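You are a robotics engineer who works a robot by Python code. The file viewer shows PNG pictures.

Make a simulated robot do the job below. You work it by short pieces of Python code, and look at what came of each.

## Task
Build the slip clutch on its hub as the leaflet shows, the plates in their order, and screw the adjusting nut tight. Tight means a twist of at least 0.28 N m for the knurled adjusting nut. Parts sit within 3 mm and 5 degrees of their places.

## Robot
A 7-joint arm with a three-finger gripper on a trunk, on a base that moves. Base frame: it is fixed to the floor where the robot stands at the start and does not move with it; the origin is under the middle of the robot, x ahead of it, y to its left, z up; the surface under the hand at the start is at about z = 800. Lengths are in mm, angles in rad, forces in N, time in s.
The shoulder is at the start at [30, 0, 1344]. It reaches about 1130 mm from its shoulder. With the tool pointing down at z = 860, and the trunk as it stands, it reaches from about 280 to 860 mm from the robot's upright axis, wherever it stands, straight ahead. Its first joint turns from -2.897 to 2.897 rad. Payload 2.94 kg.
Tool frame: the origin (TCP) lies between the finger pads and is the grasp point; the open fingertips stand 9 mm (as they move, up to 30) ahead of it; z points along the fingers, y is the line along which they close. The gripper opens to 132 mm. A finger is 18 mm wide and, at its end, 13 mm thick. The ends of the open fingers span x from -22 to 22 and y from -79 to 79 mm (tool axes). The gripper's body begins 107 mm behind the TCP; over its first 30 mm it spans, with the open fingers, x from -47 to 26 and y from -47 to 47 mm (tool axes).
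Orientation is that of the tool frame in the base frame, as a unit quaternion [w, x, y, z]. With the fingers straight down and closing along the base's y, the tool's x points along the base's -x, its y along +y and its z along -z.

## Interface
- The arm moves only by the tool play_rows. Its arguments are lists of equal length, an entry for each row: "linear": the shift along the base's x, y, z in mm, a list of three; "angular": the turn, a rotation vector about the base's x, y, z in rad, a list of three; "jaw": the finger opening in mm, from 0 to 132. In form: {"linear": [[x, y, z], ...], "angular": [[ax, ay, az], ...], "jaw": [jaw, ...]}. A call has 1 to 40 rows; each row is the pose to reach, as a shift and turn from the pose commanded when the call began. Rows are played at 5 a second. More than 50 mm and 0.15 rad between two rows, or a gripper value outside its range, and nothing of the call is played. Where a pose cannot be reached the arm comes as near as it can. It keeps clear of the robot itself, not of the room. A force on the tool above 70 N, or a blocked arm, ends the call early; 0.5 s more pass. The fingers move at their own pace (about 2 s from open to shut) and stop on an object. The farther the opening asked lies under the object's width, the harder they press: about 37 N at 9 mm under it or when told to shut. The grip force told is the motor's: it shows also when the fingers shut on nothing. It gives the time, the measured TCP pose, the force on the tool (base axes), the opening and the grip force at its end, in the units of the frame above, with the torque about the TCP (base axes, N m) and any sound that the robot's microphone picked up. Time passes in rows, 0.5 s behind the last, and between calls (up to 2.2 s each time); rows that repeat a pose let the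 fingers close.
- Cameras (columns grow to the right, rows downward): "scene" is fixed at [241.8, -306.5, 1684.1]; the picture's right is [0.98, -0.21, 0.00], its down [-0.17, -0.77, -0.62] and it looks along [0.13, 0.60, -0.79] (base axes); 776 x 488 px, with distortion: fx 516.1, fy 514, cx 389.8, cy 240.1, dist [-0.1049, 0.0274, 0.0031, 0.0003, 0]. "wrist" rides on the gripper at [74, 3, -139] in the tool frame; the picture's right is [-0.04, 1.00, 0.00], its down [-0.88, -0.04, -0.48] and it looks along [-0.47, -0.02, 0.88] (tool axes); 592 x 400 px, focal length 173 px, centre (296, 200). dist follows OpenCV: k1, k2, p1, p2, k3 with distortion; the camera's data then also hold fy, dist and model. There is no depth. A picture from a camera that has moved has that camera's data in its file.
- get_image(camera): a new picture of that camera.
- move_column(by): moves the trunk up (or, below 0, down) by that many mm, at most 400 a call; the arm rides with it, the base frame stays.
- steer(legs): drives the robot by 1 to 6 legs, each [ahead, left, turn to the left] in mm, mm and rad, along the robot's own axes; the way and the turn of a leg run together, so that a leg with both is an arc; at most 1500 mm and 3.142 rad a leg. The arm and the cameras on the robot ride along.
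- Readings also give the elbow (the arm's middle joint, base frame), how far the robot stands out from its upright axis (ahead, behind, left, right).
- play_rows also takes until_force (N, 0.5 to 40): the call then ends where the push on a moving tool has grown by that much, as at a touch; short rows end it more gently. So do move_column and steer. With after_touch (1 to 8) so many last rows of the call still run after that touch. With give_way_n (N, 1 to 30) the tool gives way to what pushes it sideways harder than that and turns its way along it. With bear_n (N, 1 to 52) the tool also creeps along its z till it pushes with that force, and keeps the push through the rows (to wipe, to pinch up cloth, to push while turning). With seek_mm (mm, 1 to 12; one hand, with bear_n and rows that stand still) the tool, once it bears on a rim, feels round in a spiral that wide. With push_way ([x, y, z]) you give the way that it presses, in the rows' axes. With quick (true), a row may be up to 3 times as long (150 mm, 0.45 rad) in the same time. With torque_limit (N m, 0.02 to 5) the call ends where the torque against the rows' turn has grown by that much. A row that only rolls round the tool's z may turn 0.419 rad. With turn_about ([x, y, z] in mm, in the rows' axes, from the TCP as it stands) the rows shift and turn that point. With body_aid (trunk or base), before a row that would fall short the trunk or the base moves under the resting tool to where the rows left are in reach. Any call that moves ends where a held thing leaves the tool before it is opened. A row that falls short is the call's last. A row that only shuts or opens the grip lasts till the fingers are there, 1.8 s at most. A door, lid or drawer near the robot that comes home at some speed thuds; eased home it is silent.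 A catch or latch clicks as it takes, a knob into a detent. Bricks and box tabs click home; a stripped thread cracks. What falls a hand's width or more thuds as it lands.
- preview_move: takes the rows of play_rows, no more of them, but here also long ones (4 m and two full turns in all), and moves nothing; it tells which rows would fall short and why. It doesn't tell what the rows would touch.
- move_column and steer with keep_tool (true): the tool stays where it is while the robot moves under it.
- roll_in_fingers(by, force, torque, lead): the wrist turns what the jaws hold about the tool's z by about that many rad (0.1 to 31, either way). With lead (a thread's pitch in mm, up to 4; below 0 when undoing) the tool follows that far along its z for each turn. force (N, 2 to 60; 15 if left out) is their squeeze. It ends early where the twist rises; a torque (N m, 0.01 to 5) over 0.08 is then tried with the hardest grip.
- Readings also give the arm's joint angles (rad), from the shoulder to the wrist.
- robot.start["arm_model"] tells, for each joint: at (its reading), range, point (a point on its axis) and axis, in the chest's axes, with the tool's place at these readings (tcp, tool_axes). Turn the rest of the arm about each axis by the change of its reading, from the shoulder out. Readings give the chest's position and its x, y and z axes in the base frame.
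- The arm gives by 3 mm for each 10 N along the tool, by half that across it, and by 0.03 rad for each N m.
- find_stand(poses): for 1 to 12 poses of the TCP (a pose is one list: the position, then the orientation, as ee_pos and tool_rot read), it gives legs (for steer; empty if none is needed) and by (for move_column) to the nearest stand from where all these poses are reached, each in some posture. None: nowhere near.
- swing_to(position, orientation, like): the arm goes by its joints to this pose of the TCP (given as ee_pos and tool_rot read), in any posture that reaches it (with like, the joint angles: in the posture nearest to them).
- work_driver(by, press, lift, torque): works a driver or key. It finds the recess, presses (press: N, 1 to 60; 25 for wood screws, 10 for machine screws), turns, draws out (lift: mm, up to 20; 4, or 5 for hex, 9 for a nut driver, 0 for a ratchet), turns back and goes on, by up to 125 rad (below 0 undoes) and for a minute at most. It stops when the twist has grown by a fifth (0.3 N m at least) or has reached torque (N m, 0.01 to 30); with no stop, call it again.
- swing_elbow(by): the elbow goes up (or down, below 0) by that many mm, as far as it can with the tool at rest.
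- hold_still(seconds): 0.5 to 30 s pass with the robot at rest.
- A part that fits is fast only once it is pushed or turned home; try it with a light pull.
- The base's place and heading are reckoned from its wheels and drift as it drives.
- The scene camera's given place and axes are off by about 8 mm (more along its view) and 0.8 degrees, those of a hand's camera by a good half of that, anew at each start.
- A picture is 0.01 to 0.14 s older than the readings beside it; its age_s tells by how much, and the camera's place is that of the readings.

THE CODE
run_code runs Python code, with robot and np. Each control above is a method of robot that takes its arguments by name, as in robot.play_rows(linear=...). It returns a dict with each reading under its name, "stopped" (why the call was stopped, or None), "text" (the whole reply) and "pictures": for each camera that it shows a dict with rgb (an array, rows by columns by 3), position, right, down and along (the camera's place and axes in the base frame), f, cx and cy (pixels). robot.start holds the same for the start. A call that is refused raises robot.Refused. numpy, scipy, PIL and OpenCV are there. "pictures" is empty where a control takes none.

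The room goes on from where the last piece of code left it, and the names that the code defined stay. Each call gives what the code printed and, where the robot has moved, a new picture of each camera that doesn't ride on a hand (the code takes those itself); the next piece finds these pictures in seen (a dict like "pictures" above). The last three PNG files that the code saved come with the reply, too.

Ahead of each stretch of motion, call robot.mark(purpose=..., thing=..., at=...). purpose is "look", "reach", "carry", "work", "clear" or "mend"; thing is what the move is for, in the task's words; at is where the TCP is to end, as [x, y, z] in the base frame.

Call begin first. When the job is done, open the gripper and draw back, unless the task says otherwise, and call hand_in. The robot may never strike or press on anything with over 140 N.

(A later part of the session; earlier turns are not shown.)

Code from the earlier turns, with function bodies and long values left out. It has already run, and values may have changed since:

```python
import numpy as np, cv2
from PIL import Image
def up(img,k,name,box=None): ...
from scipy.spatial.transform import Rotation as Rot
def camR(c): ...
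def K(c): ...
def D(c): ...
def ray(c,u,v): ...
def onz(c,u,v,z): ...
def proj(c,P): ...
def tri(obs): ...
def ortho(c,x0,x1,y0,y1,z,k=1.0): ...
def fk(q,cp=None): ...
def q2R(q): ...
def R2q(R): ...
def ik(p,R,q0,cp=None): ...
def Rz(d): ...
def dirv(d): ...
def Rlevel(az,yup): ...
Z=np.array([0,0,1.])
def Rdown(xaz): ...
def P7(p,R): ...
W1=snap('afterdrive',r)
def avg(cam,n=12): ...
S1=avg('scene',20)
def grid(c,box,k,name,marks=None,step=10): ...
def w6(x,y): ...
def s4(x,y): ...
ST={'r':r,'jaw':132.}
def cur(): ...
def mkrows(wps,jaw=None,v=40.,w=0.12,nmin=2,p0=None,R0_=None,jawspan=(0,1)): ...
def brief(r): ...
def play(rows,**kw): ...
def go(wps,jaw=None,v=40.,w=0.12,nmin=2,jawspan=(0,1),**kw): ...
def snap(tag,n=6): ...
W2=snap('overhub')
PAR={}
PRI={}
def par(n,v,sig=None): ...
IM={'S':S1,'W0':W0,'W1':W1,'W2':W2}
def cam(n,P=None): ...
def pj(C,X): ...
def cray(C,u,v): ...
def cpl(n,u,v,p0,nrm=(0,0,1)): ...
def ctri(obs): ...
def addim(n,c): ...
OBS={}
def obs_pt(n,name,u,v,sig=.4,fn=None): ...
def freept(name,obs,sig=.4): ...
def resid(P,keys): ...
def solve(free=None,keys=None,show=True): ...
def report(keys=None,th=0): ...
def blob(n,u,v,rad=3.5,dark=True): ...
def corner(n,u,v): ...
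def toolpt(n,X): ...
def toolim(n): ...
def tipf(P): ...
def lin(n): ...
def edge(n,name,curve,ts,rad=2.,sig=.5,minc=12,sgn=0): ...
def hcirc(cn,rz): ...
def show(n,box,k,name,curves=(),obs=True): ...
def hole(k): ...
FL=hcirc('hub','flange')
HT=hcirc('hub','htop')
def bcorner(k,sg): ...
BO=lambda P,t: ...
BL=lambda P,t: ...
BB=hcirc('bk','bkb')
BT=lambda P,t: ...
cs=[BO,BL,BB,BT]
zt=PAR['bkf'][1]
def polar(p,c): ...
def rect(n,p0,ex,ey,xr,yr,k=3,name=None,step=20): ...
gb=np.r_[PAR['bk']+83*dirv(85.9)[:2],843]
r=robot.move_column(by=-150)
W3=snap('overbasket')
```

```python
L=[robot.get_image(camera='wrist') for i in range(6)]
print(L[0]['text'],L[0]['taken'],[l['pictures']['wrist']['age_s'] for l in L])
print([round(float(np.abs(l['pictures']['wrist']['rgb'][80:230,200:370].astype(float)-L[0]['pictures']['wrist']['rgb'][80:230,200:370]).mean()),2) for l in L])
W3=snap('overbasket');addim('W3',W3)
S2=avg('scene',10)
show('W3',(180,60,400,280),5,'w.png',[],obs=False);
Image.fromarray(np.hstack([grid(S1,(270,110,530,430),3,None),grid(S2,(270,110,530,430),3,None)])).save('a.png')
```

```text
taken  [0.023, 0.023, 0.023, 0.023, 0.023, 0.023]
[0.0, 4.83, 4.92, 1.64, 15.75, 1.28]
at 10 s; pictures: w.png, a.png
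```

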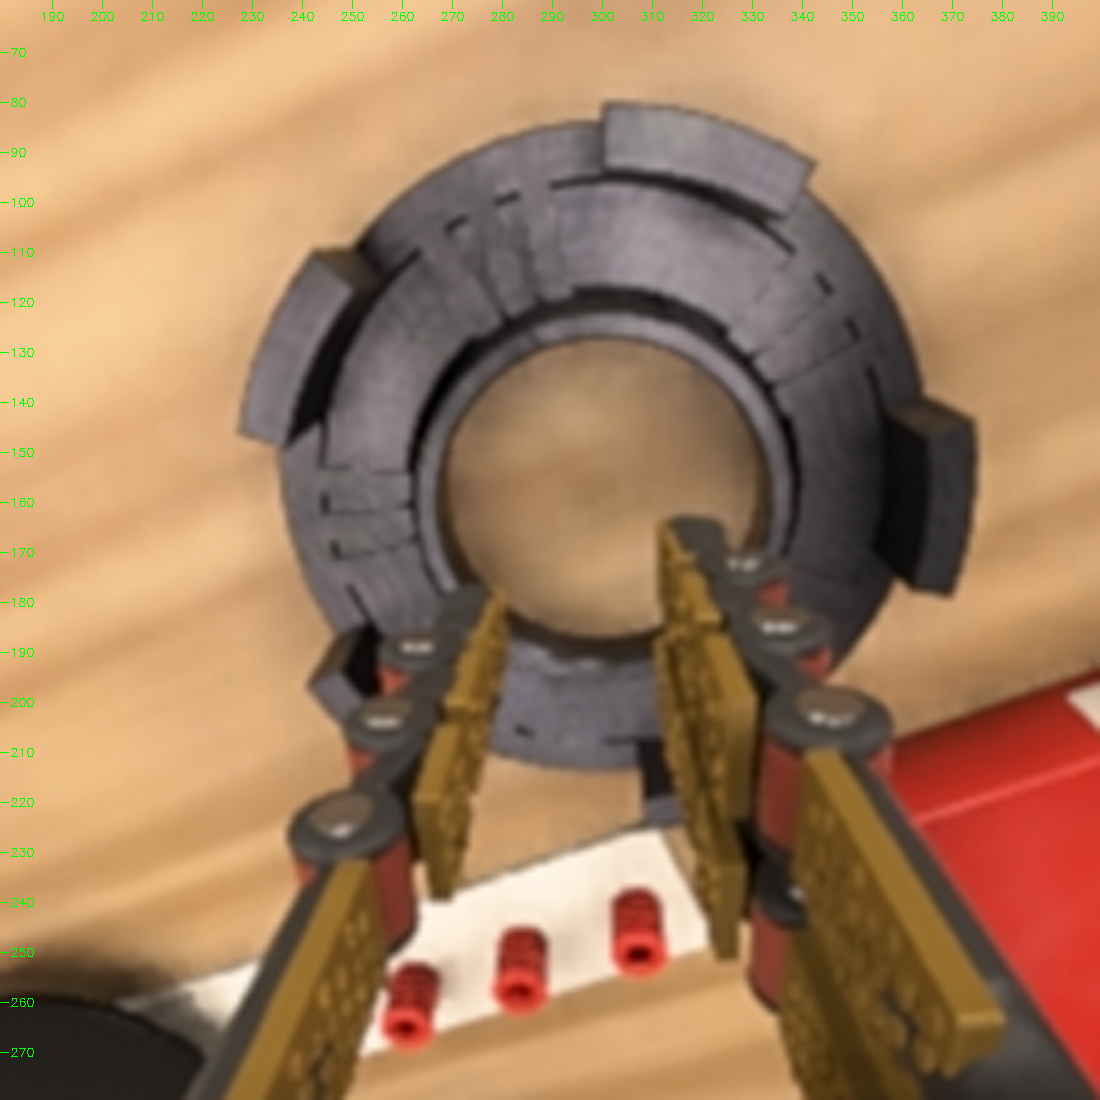

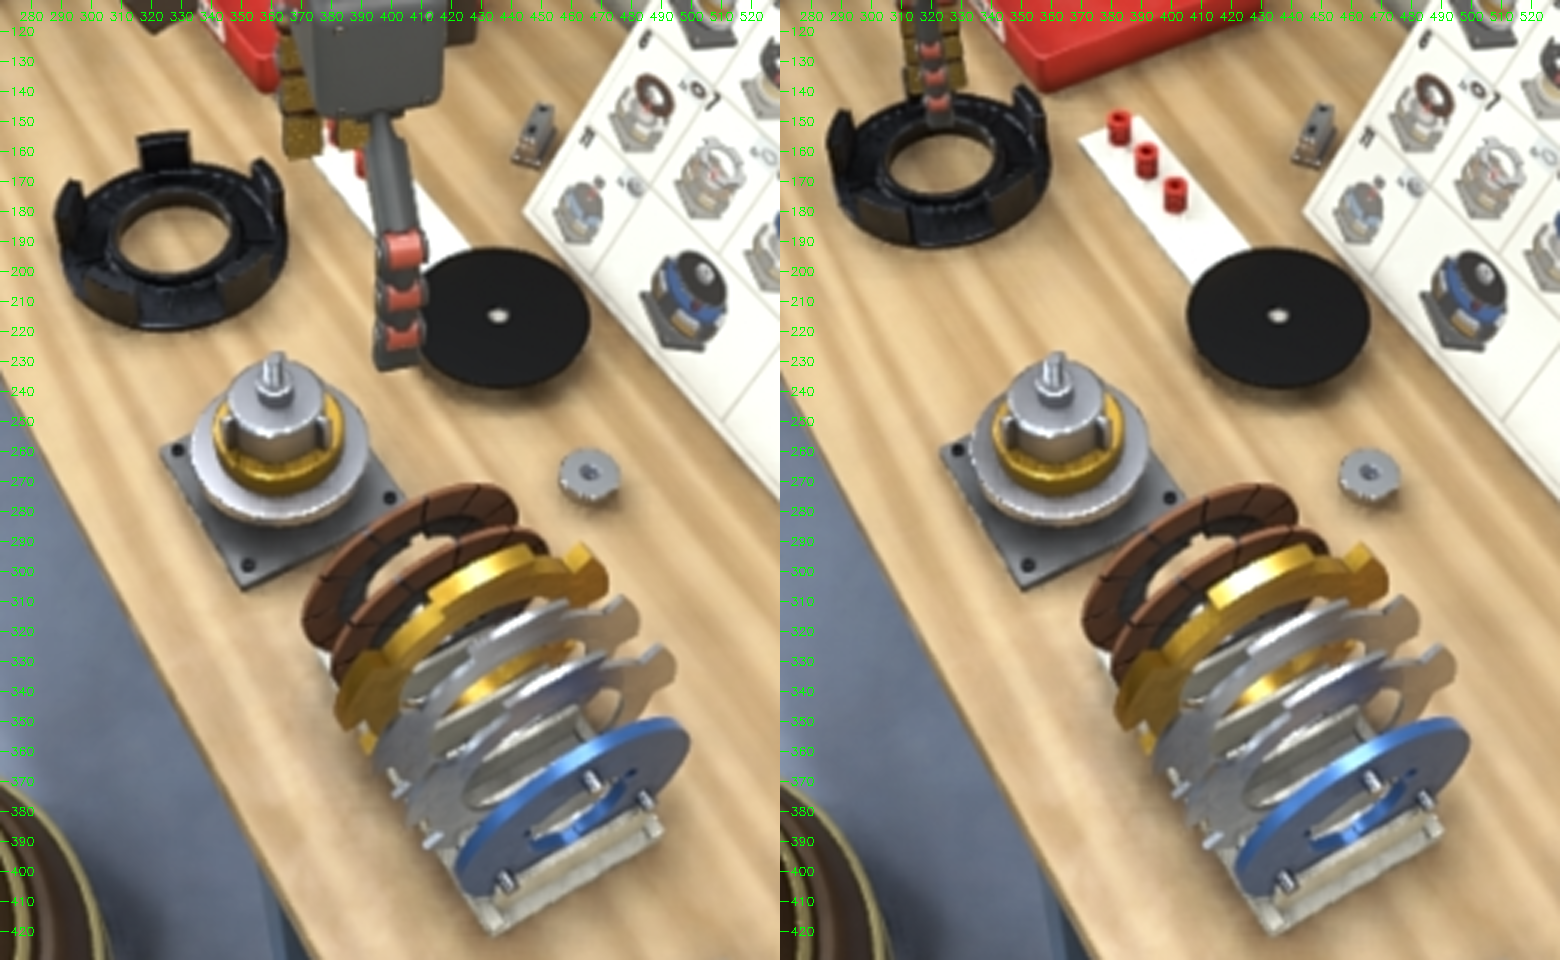

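```python
L=[robot.get_image(camera='wrist')['pictures']['wrist']['rgb'].astype(np.float32) for i in range(8)]
ref=W3['rgb'][70:220,220:380].astype(np.float32).mean(2)
print([(np.round(cv2.phaseCorrelate(ref,l[70:220,220:380].mean(2))[0],2).tolist(),round(float(l.mean()),1)) for l in L])
addim('S2',S2)
# static features in the new view
def addhole(n,k,u,v,rad=4,sig=.25):
    b=blob(n,u,v,rad);obs_pt(n,'h%d'%(k+1),b[1],b[2],sig,hole(k))
addhole('W3',0,89.5,165,6,.4);addhole('W3',3,149,222.5,5,.4)
b=blob('W3',195,283,5,False);obs_pt('W3','caph',b[1],b[2],.4)
par('bk2',[288,622]);par('bka2',[86.])
def bc2(k,sg): return lambda P:np.array([[*(P['bk2']+P['bkf'][0]*dirv(P['bka2'][0]+72*k+sg*P['bkf'][3])[:2]),P['bkf'][1]]])
def w5(x,y): return (180+x/5-.5,60+y/5-.5)
for k,sg,xy in[(0,1,(975,420)),(0,-1,(952,597)),(1,-1,(817,163)),(1,1,(602,101)),(2,-1,(314,249)),(2,1,(238,433)),(3,-1,(307,686))]:
    obs_pt('W3','c%d%d'%(k,sg),*w5(*xy),.5,bc2(k,sg))
solve(free=['bk2','bka2'])
sub=lambda f:(lambda P,t:f({**P,'bk':P['bk2']},t))
BO2,BL2,BB2,BT2=map(sub,(BO,BL,BB,BT))
for it in range(3):
    edge('W3','bo',BO2,np.r_[104:140:5,178:212:5,250:280:5],minc=25);edge('W3','bb',BB2,np.r_[-30:20:6,75:110:6],minc=25);edge('W3','bt',BT2,np.r_[150:240:6],minc=25)
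    edge('S2','bl',BL2,np.r_[190:335:8],minc=25);edge('S2','bb',BB2,np.r_[25:60:8,115:145:8],minc=25);edge('S2','bt',BT2,np.r_[205:325:8],minc=25)
    solve(show=False)
solve(show=['he_t','he_r','hub','base','flange','htop','bk2','bka2','bkf','bko','bkb','bkt','caph']);report(th=.35)
show('W3',(180,60,400,280),5,'w.png',[BO2,BB2,BT2]);
IM['T3']=toolim('W3')
for u,v,y in[(*w5(503,590),-16),(*w5(660,521),16)]: print(cpl('T3',u,v,[0,y,0],[0,1,0]),cpl('T3',u,v,[9 if y<0 else 22,0,0],[1,0,0]))
```

```text
[([0.01, -0.0], 111.8), ([0.0, -0.02], 122.0), ([-0.01, -0.0], 120.2), ([-0.01, -0.0], 112.3), ([0.0, -0.01], 107.7), ([0.01, -0.01], 111.4), ([-0.01, -0.0], 123.0), ([0.01, 0.0], 118.7)]
bk2 [280.53, 623.54] +- [0.21, 0.25]
bka2 [88.08] +- [0.16]
he_t [-1.17, 1.34, 0.7] +- [0.47, 0.63, 1.44]
he_r [-0.0008, 0.0019, 0.0006] +- [0.0024, 0.0017, 0.0016]
caph [497.36, 389.14, 824.36] +- [1.05, 0.82, 1.7]
hub [318.15, 293.84] +- [0.82, 0.53]
base [76.08, 16.68, 812.3] +- [0.2, 0.16, 1.59]
flange [59.24, 847.33] +- [0.18, 1.71]
htop [30.11, 897.83] +- [0.17, 1.65]
bkf [89.3, 841.78, 85.82, 14.21] +- [0.22, 1.59, 0.22, 0.11]
bko [89.0, 807.99] +- [0.01, 1.64]
bkb [43.93, 801.19] +- [0.17, 1.59]
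bkt [43.0, 817.89] +- [0.01, 1.62]
bk2 [280.56, 623.51] +- [0.72, 0.51]
bka2 [87.95] +- [0.18]
[(('W1', 'bf1b'), 2, 0.37), (('S', 'bf1b'), 2, 0.41), (('S', 'stud'), 2, 0.95), (('W2', 'ht'), 22, 0.48), (('S', 'ht'), 24, 0.71), (('W2', 'bf0a'), 2, 0.49), (('W2', 'bf0b'), 2, 0.47), (('W2', 'bf3b'), 2, 0.45), (('W2', 'bf4a'), 2, 0.39), (('W1', 'bf4a'), 2, 0.62), (('S', 'bf3b'), 2, 0.81), (('W3', 'c1-1'), 2, 0.36), (('W3', 'c11'), 2, 0.41), (('W3', 'bo'), 20, 0.43), (('W3', 'bt'), 9, 0.73)]
[  4.58 -16.    36.2 ] [  9.   -14.74  24.65]
[25.2  16.   13.43] [22.   16.88 23.95]
at 10 s; pictures: w.png
```

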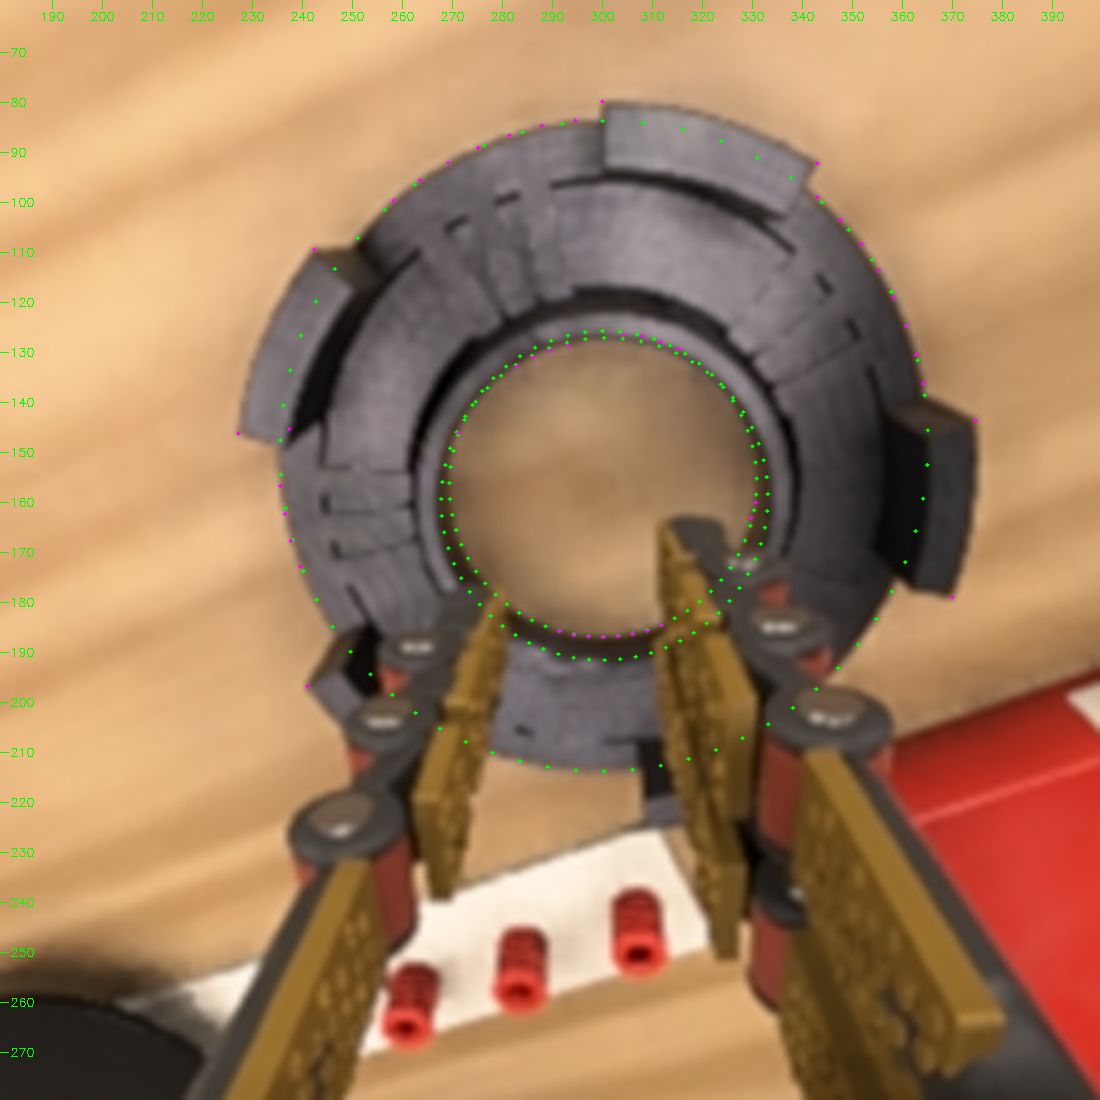

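```python
ga=PAR['bka2'][0]
gb=np.r_[PAR['bk2']+83.3*dirv(ga)[:2],836.5]
robot.mark(purpose='reach',thing='clutch basket',at=gb.tolist())
r=go([(gb+[0,-3,58],Rdown(ga+90)),(gb+[0,0,38],Rdown(ga+90))],jaw=28,v=30)
W4=snap('atbasket');addim('W4',W4)
show('W4',(130,60,400,280),4.5,'w.png',[BO2,BB2,BT2]+[bc2(k,s_)(PAR) for k in range(5) for s_ in(1,-1)]);
```

```text
t 11.7 p [283.9, 707.5, 874.1] F [0.8, -0.1, 0.2] T [0.0, -0.01, 0.0] w 28.2 g 0.0 q [-0.798, 0.55, 0.569, 1.358, 0.005, 0.654, 0.833] stop None
   ["joints allow a turn about the tool's z of: [2.094, -3.84]"]
at 12 s; pictures: scene, w.png
```

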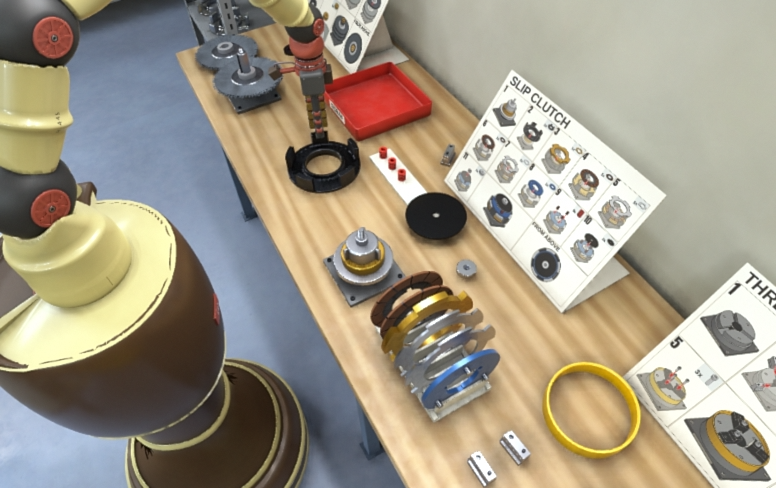

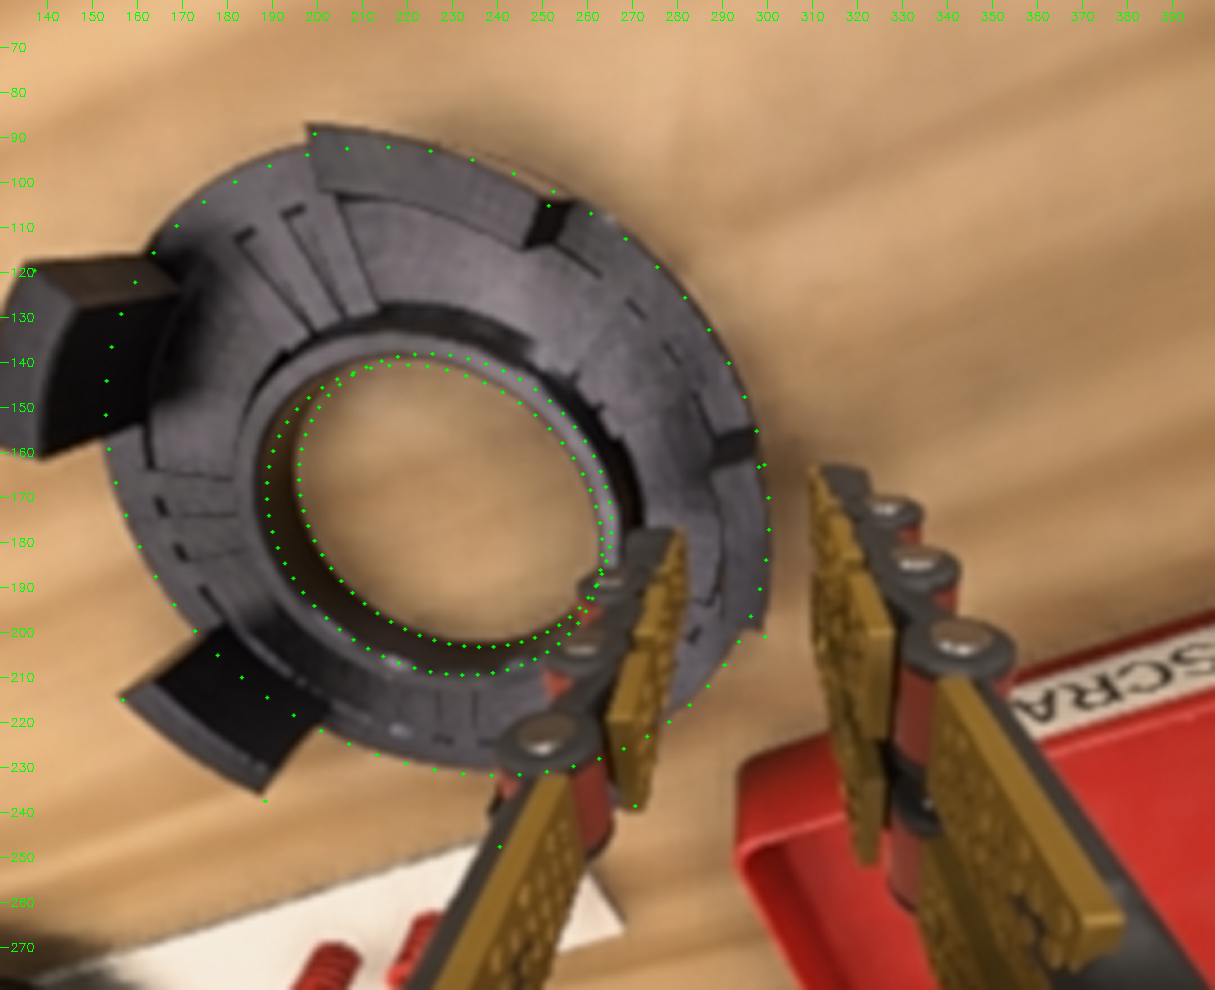

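```python
def w45(x,y): return (130+x/4.5-.5,60+y/4.5-.5)
for k,sg,xy in[(1,-1,(543,197)),(1,1,(305,123)),(2,-1,(24,261)),(3,-1,(116,694)),(3,1,(261,795)),(0,-1,(763,631))]:
    obs_pt('W4','c%d%d'%(k,sg),*w45(*xy),.5,bc2(k,sg))
for n in IM:
    if 'dp_'+n in PRI: PRI['dp_'+n]=(np.zeros(6),np.array([.5,.5,.5,.003,.003,.003]))
def addim(n,c):
    IM[n]=c
    if n[0]!='S': par('dp_'+n,np.zeros(6),[.5,.5,.5,.003,.003,.003])
for it in range(2):
    solve(show=False)
    edge('W4','bo',BO2,np.r_[104:140:5,178:212:5,250:280:5],minc=25);edge('W4','bb',BB2,np.r_[-100:20:6],minc=25);edge('W4','bt',BT2,np.r_[90:200:6],minc=25)
solve(show=['he_t','he_r','hub','base','flange','htop','bk2','bka2','bkf','bko','bkb','bkt','caph']);report(th=.4)
for n in('W1','W2','W3','W4'):
    c=IM[n];print(n,np.round(PAR['dp_'+n],4).tolist(),c['R'].T@(c['position']-c['ee']),np.round(c['R'].T@camR(c),4)[:,2].tolist())
```

```text
he_t [-1.17, 1.11, 0.66] +- [0.5, 0.65, 1.44]
he_r [-0.0024, 0.0029, -0.0017] +- [0.0025, 0.002, 0.0019]
caph [497.1, 389.35, 824.99] +- [1.13, 0.89, 1.76]
hub [318.29, 293.81] +- [0.89, 0.62]
base [76.0, 16.81, 812.92] +- [0.21, 0.17, 1.66]
flange [59.2, 847.76] +- [0.19, 1.77]
htop [30.13, 898.31] +- [0.17, 1.7]
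bkf [89.23, 842.34, 85.97, 14.24] +- [0.22, 1.59, 0.23, 0.09]
bko [89.0, 808.61] +- [0.01, 1.64]
bkb [43.82, 801.75] +- [0.17, 1.61]
bkt [43.0, 818.4] +- [0.01, 1.64]
bk2 [279.97, 623.09] +- [0.76, 0.55]
bka2 [88.08] +- [0.17]
[(('W1', 'bf1b'), 2, 0.41), (('S', 'bf1b'), 2, 0.41), (('S', 'stud'), 2, 0.94), (('W2', 'ht'), 22, 0.5), (('S', 'ht'), 24, 0.7), (('W2', 'bf0a'), 2, 0.5), (('W2', 'bf0b'), 2, 0.48), (('W2', 'bf3b'), 2, 0.47), (('W1', 'bf4a'), 2, 0.62), (('S', 'bf3b'), 2, 0.79), (('W3', 'bo'), 20, 0.43), (('W3', 'bt'), 9, 0.76), (('W4', 'bt'), 4, 0.82)]
W1 [0.0288, 0.0509, 0.043, 0.0013, 0.0003, 0.0002] [  73.89    3.45 -139.8 ] [-0.4737, -0.0213, 0.8804]
W2 [0.1035, 0.2767, 0.3087, 0.0014, 0.0007, -0.0005] [  73.69    3.57 -139.11] [-0.4737, -0.0199, 0.8805]
W3 [-0.3965, -0.2142, 0.0034, -0.0015, 0.0018, -0.0006] [  73.14    4.42 -139.21] [-0.4758, -0.0204, 0.8794]
W4 [0.2662, -0.0473, -0.3118, 0.0003, -0.0037, 0.0004] [  74.64    2.35 -140.19] [-0.4737, -0.0168, 0.8805]
at 12 s; pictures: none, as the robot has not moved
```

```python
gb=np.r_[PAR['bk2']+83.3*dirv(88.1)[:2],836.5]
r=go([(gb,Rdown(178.1))],v=20,nmin=3,until_force=8)
def grip(j,n=1):
    return play(dict(linear=[[0,0,0]]*n,angular=[[0,0,0]]*n,jaw=[j]*n))
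if r['stopped'] is None:
    r=grip(0)
    W5=snap('basketgripped');addim('W5',W5)
    show('W5',(90,60,400,300),4,'w.png',[BO2,BB2,BT2]+[bc2(k,s_)(PAR) for k in range(5) for s_ in(1,-1)]);
```

```text
t 13.9 p [282.1, 706.6, 839.6] F [0.1, 1.1, 0.7] T [0.01, -0.06, -0.01] w 28.2 g 0.0 q [-0.799, 0.602, 0.586, 1.333, 0.003, 0.613, 0.826] stop stopped in row 3: the force on the tool changed by as much as was asked; the commanded pose now lies on the row's line, as far along as the tool got
   ["joints allow a turn about the tool's z of: [2.094, -3.84]", "stopped in row 3: the force on the tool changed by as much as was asked; the commanded pose now lies on the row's line, as far along as the tool got"]
at 14 s; pictures: scene
```

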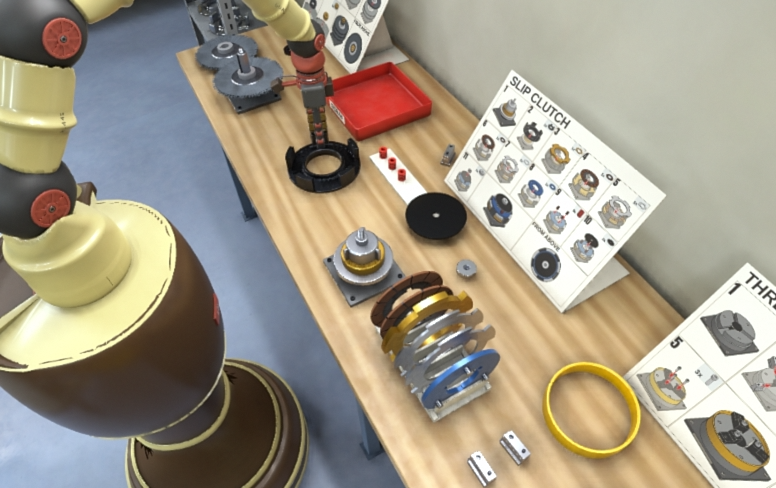

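```python
r=grip(0)
W5=snap('basketgripped');addim('W5',W5)
show('W5',(90,60,400,300),4,'w.png',[BO2,BB2,BT2]+[bc2(k,s_)(PAR) for k in range(5) for s_ in(1,-1)]);
```

```text
t 15.1 p [281.7, 706.5, 838.2] F [0.5, -2.4, 0.2] T [-0.04, 0.07, -0.01] w 13.8 g 37.0 q [-0.801, 0.606, 0.586, 1.332, 0.002, 0.616, 0.827] stop None
   ['mean force: [-0.07, -0.86, 0.91]', "joints allow a turn about the tool's z of: [2.094, -3.84]"]
at 15 s; pictures: scene, w.png
```

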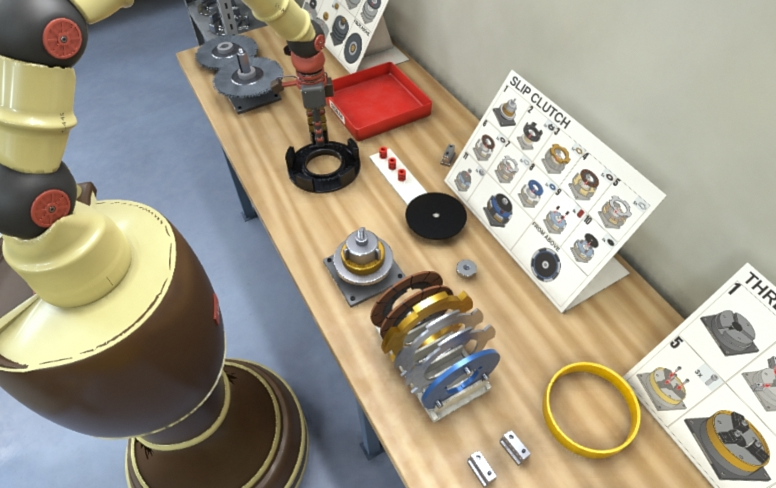

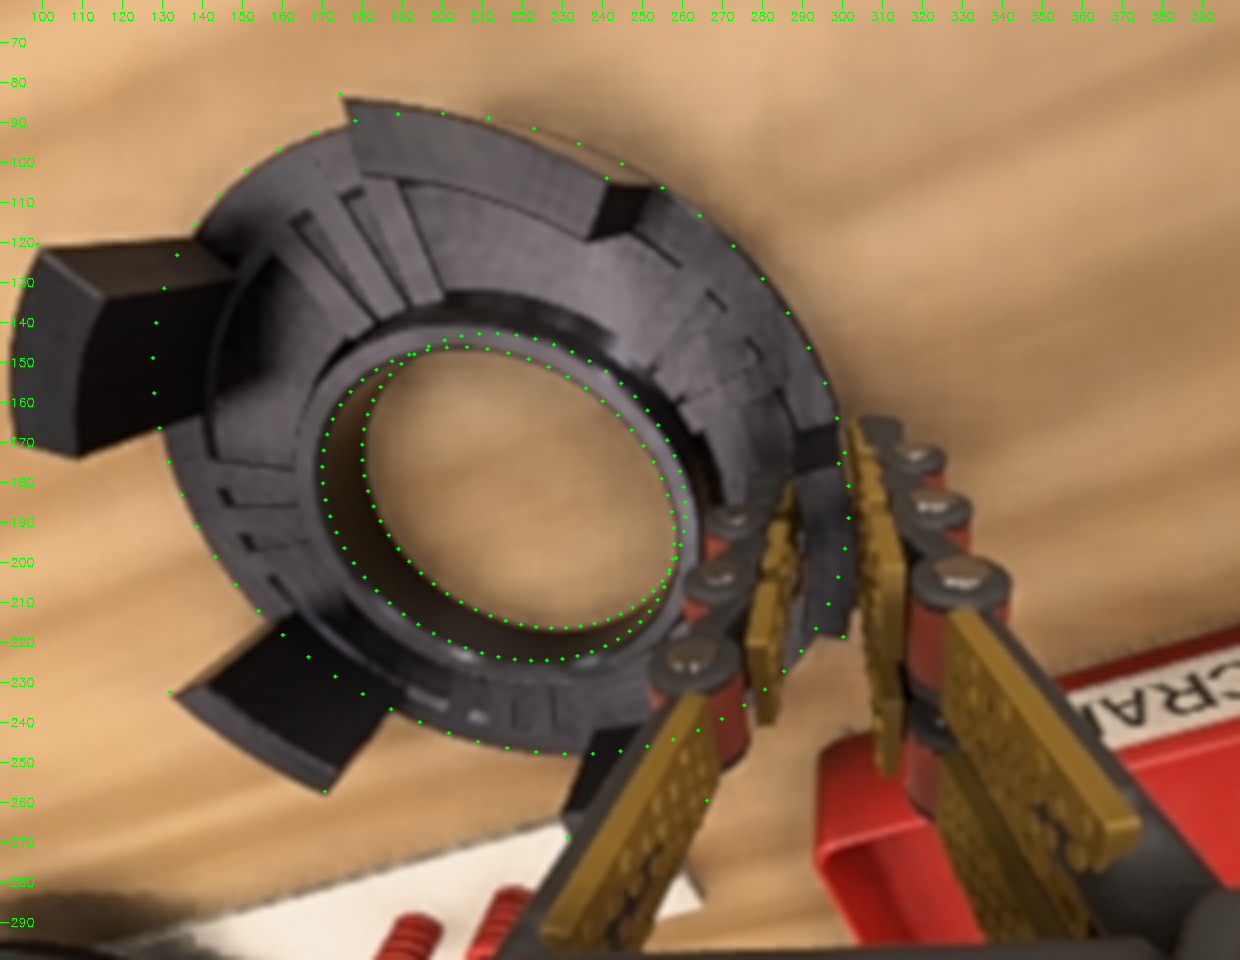

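```python
HUB=np.r_[PAR['hub'],0]
robot.mark(purpose='carry',thing='clutch basket',at=(HUB+83.3*dirv(70.9)+[0,0,885]).tolist())
p,R=cur()
r=go([(p+[0,-2,30],R),(p+[12,-70,110],Rdown(174))],v=30)
W6=snap('basketlift');addim('W6',W6)
Image.fromarray(np.hstack([grid(W5,(90,60,330,300),3.5,None),grid(W6,(90,60,330,300),3.5,None)])).save('a.png')
```

```text
t 17.4 p [294.0, 637.1, 949.8] F [0.1, 0.2, -19.5] T [1.39, -0.16, 0.0] w 23.3 g 37.1 q [-0.698, 0.34, 0.574, 1.518, 0.021, 0.682, 0.796] stop None
   ["joints allow a turn about the tool's z of: [2.094, -3.665]"]
at 17 s; pictures: scene, a.png
```

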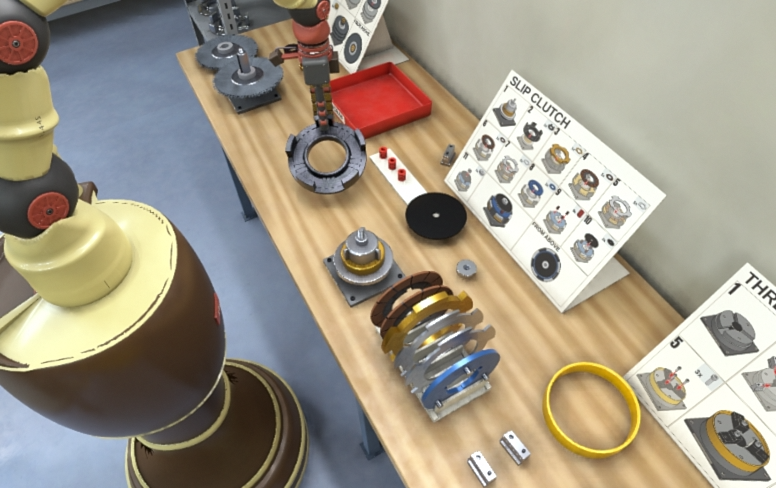

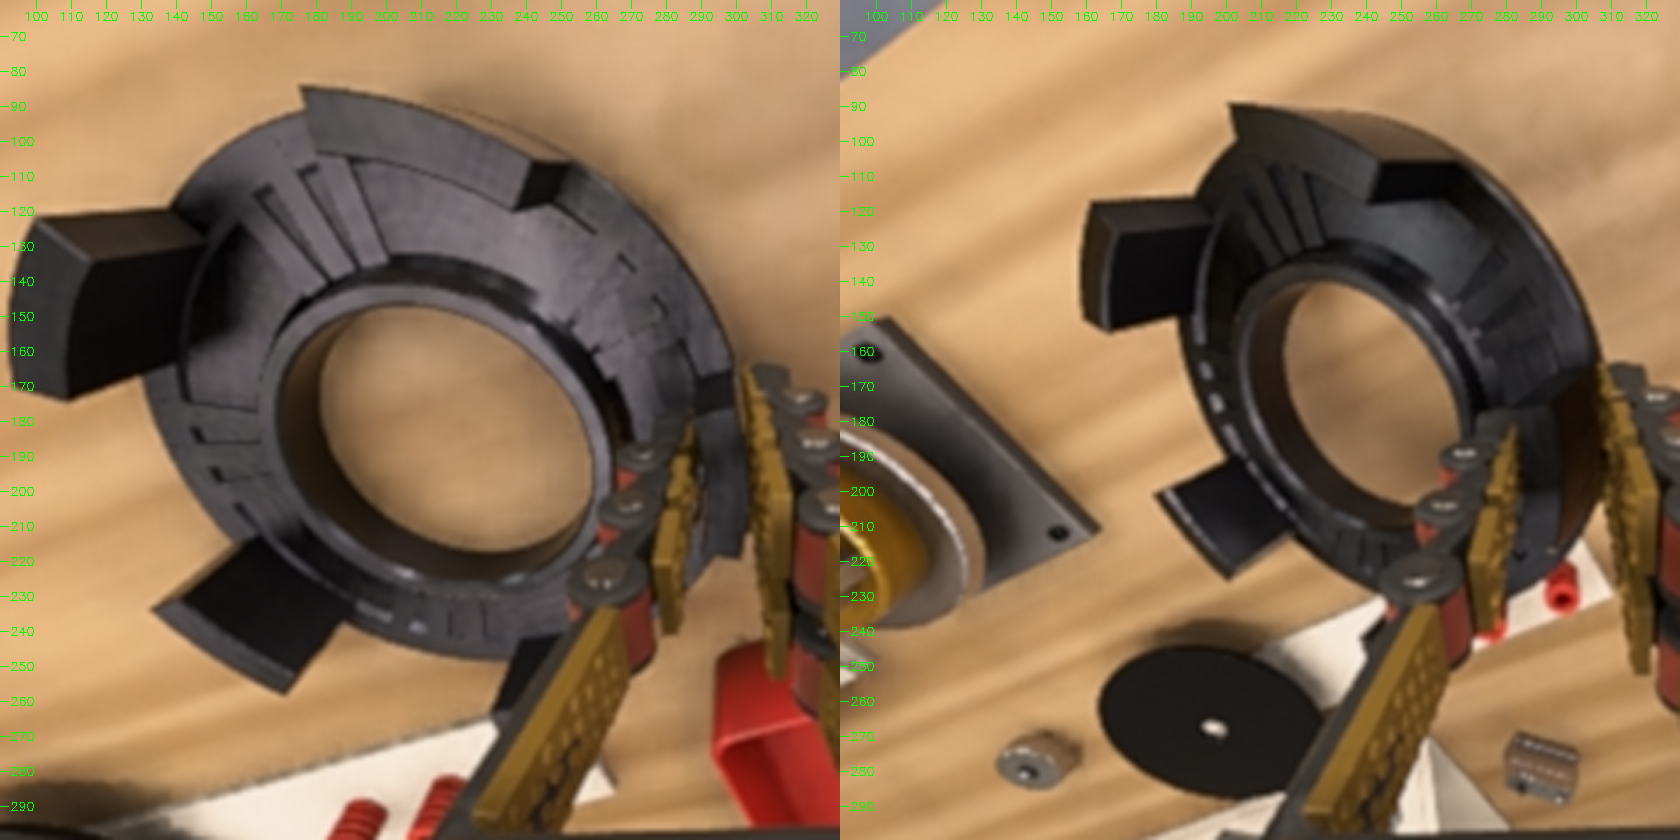

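```python
W7=snap('baskethang');addim('W7',W7)
def w35(x,y): return (90+(x-840)/3.5-.5,60+y/3.5-.5)
zb=PAR['bkb'][1];Ro=PAR['bkf'][0];hf=PAR['bkf'][1]-zb;ha=PAR['bkf'][3]
def bpose(P,X,n='bp'): return P[n][:3]+np.atleast_2d(X)@Rot.from_rotvec(P[n][3:]).as_matrix().T
def bloc(k,sg): return np.r_[Ro*dirv(84+72*k+sg*ha)[:2],hf]
par('bp',[286,565,880,.4,0,0])
ks=[]
for k,sg,xy in[(1,-1,(1378,162)),(1,1,(1229,102)),(2,-1,(1091,201)),(2,1,(1081,318)),(3,-1,(1154,494)),(3,1,(1229,580))]:
    obs_pt('W7','hang%d%d'%(k,sg),*w35(*xy),.5,lambda P,k=k,sg=sg:bpose(P,bloc(k,sg)));ks.append(('W7','hang%d%d'%(k,sg)))
solve(free=['bp'],keys=ks);report(ks)
print(np.degrees(PAR['bp'][3:]),cur()[0],Rot.from_matrix(cur()[1]@Rdown(174).T).as_rotvec(degrees=True))
ring=lambda r_,z:bpose(PAR,np.array([np.r_[r_*dirv(a)[:2],z] for a in range(0,360,6)]))
X=ring(Ro,0);low=X[X[:,2].argmin()];print('low',low)
show('W7',(140,70,340,260),5,'a.png',[ring(Ro,0),ring(43.8,0),ring(43.8,16.6)],obs=False)
for k in ks:OBS.pop(k)
BP=PAR.pop('bp')
# sleeve and floor from W5
def w4_(x,y): return (90+x/4-.5,60+y/4-.5)
grid(W5,(150,110,280,245),8,'b.png');
```

```text
bp [288.22, 571.34, 876.6, 0.41, -0.05, -0.01] +- [0.28, 0.91, 1.8, 0.01, 0.01, 0.0]
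[(('W7', 'hang1-1'), 2, 0.36), (('W7', 'hang11'), 2, 0.42), (('W7', 'hang2-1'), 2, 0.11), (('W7', 'hang21'), 2, 0.47), (('W7', 'hang3-1'), 2, 0.39), (('W7', 'hang31'), 2, 0.1)]
[23.6  -2.95 -0.81] [294.  637.1 949.8] [ 1.25 -0.29 -0.42]
low [278.61 490.26 840.62]
at 17 s; pictures: a.png, b.png
```

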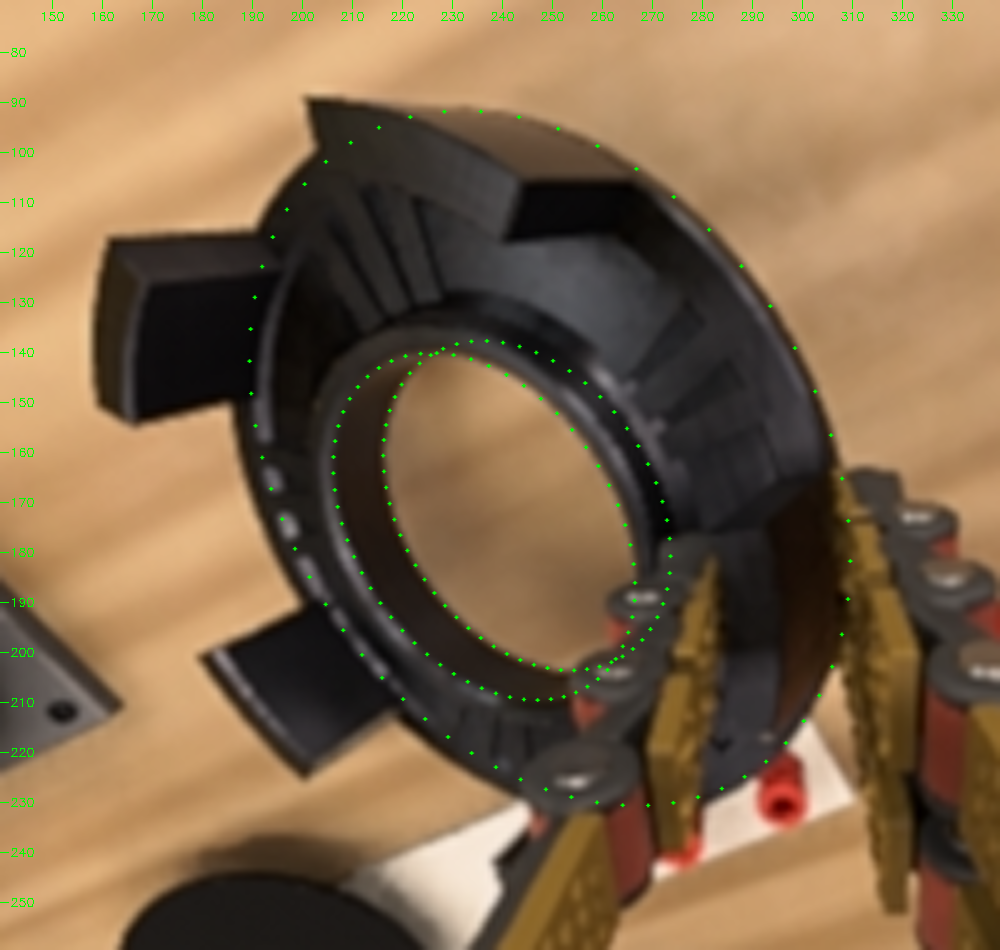

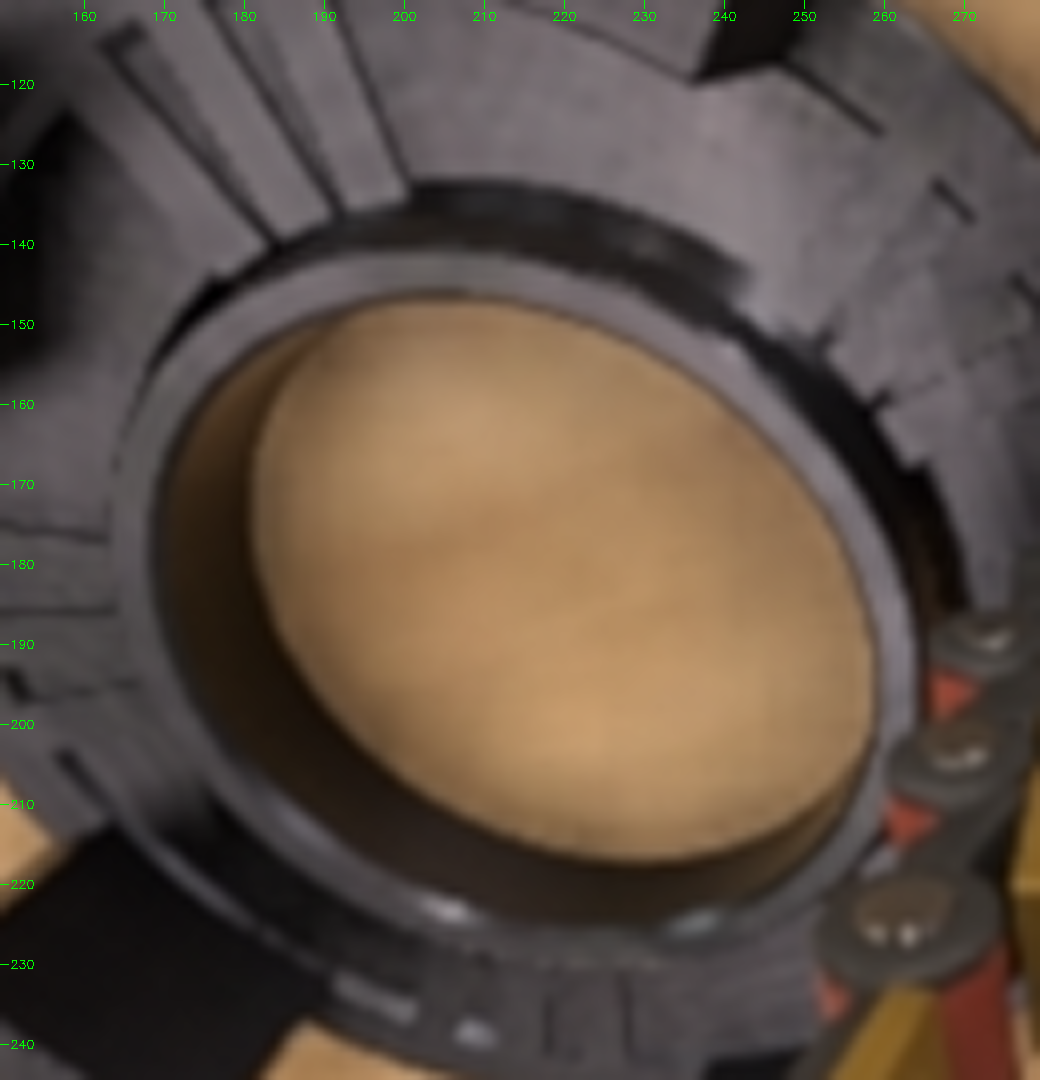

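```python
zs=PAR['bkt'][1]
for u,v in[(208,140.5),(236,149),(255,166),(263,195)]: print('sleeve top outer',polar(cpl('W5',u,v,zs),PAR['bk2']))
for u,v in[(212,132),(242,143),(262,167),(270,183)]: print('foot',[(z,polar(cpl('W5',u,v,z),PAR['bk2'])[0]) for z in(806,809,812,815)])
p,R=cur();d=dirv(84);l0=np.array([278.6,490.3,801.7]);R=Rdown(174)
wp=[(l0+d*h+Z*v_,R) for h,v_ in[(147.6,109.2),(158,85),(166,61),(171,43),(172.3,37)]]
robot.mark(purpose='mend',thing='clutch basket',at=wp[-1][0].tolist())
r=go(wp,v=8,until_force=26)
W8=snap('basketdown');addim('W8',W8)
Image.fromarray(np.hstack([grid(W5,(90,60,330,300),3.5,None),grid(W8,(90,60,330,300),3.5,None)])).save('a.png')
```

```text
sleeve top outer (48.9, 170.8)
sleeve top outer (50.1, 141.7)
sleeve top outer (50.7, 116.1)
sleeve top outer (49.1, 79.4)
foot [(806, 54.5), (809, 55.0), (812, 55.5), (815, 56.0)]
foot [(806, 54.0), (809, 55.0), (812, 55.9), (815, 56.9)]
foot [(806, 52.1), (809, 53.1), (812, 54.0), (815, 55.0)]
foot [(806, 55.0), (809, 55.6), (812, 56.2), (815, 56.8)]
t 22.4 p [296.8, 658.5, 845.1] F [-1.0, -5.6, 4.2] T [-0.06, 0.09, -0.07] w 13.5 g 37.1 q [-0.744, 0.571, 0.597, 1.368, -0.051, 0.635, 0.887] stop None
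   ["joints allow a turn about the tool's z of: [2.094, -3.84]"]
at 22 s; pictures: scene, a.png
```

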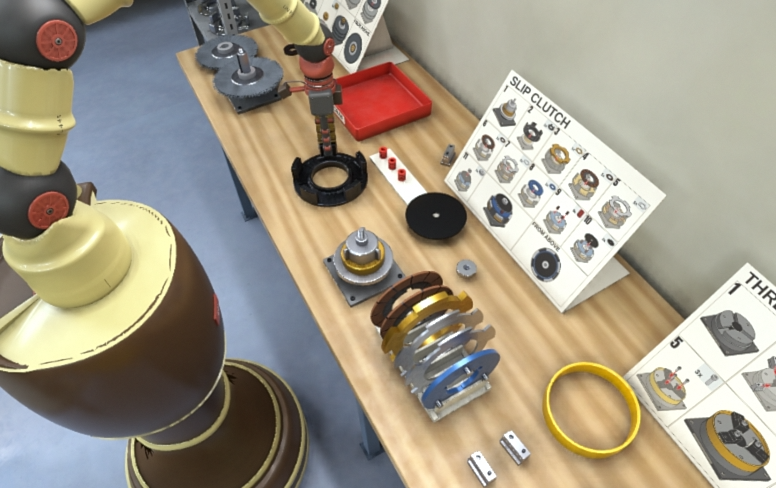

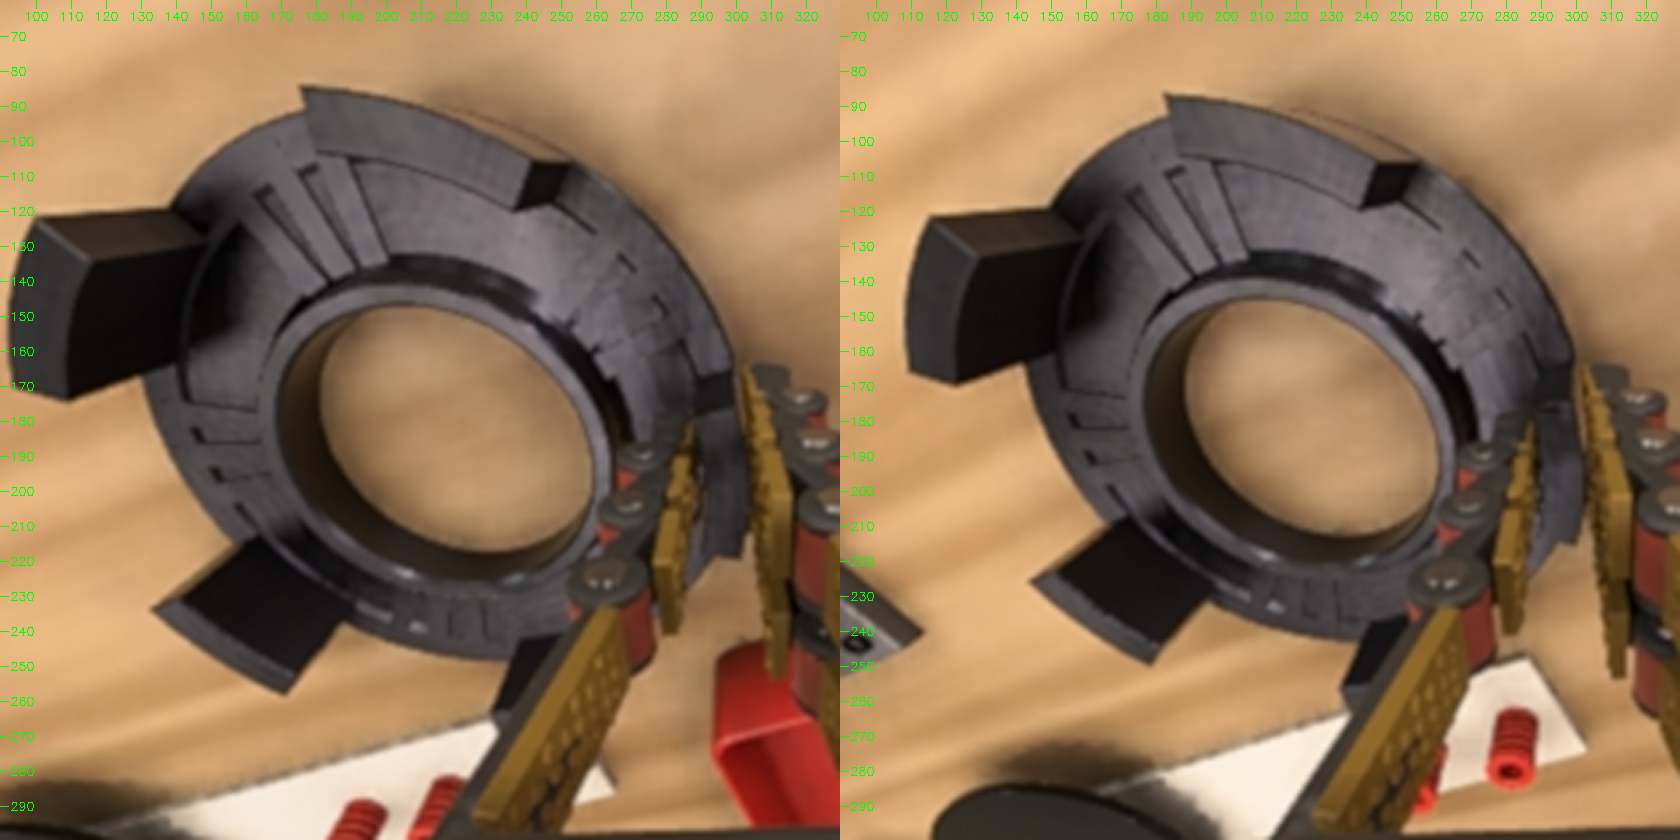

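```python
p,R=cur()
c0=p[:2]-83.3*dirv(84)[:2]
robot.mark(purpose='mend',thing='clutch basket',at=[c0[0],c0[1],832])
r=grip(28)
p,R=cur()
r=go([(p+[0,0,28],R),(p+[-2,-20,48],Rdown(183)),(np.r_[c0,880],Rdown(210))],jaw=106,v=30,jawspan=(.3,1))
W9=snap('oversleeve');addim('W9',W9)
par('bk3',c0);par('bka3',[84.])
def bcN(i,k,sg): return lambda P:np.array([[*(P['bk'+i]+P['bkf'][0]*dirv(P['bka'+i][0]+72*k+sg*P['bkf'][3])[:2]),P['bkf'][1]]])
subN=lambda i,f:(lambda P,t:f({**P,'bk':P['bk'+i]},t))
BO3,BB3,BT3=[subN('3',f) for f in(BO,BB,BT)]
show('W9',(170,60,420,290),5,'w.png',[BO3,BB3,BT3]+[bcN('3',k,s_)(PAR) for k in range(5) for s_ in(1,-1)]);
```

```text
t 24.3 p [298.3, 660.6, 847.8] F [0.0, -0.6, -0.6] T [-0.01, 0.01, 0.0] w 28.0 g 0.0 q [-0.745, 0.571, 0.595, 1.367, -0.061, 0.644, 0.895] stop None
   ['mean force: [0.09, 0.81, -3.48]', "joints allow a turn about the tool's z of: [2.094, -3.84]"]
t 26.3 p [286.3, 575.6, 869.0] F [0.5, 1.0, 0.4] T [-0.01, 0.02, 0.0] w 106.4 g 0.3 q [-0.611, 0.38, 0.674, 1.559, 0.072, 0.525, 0.021] stop None
   ["joints allow a turn about the tool's z of: [2.967, -2.967]"]
at 26 s; pictures: scene, w.png
```

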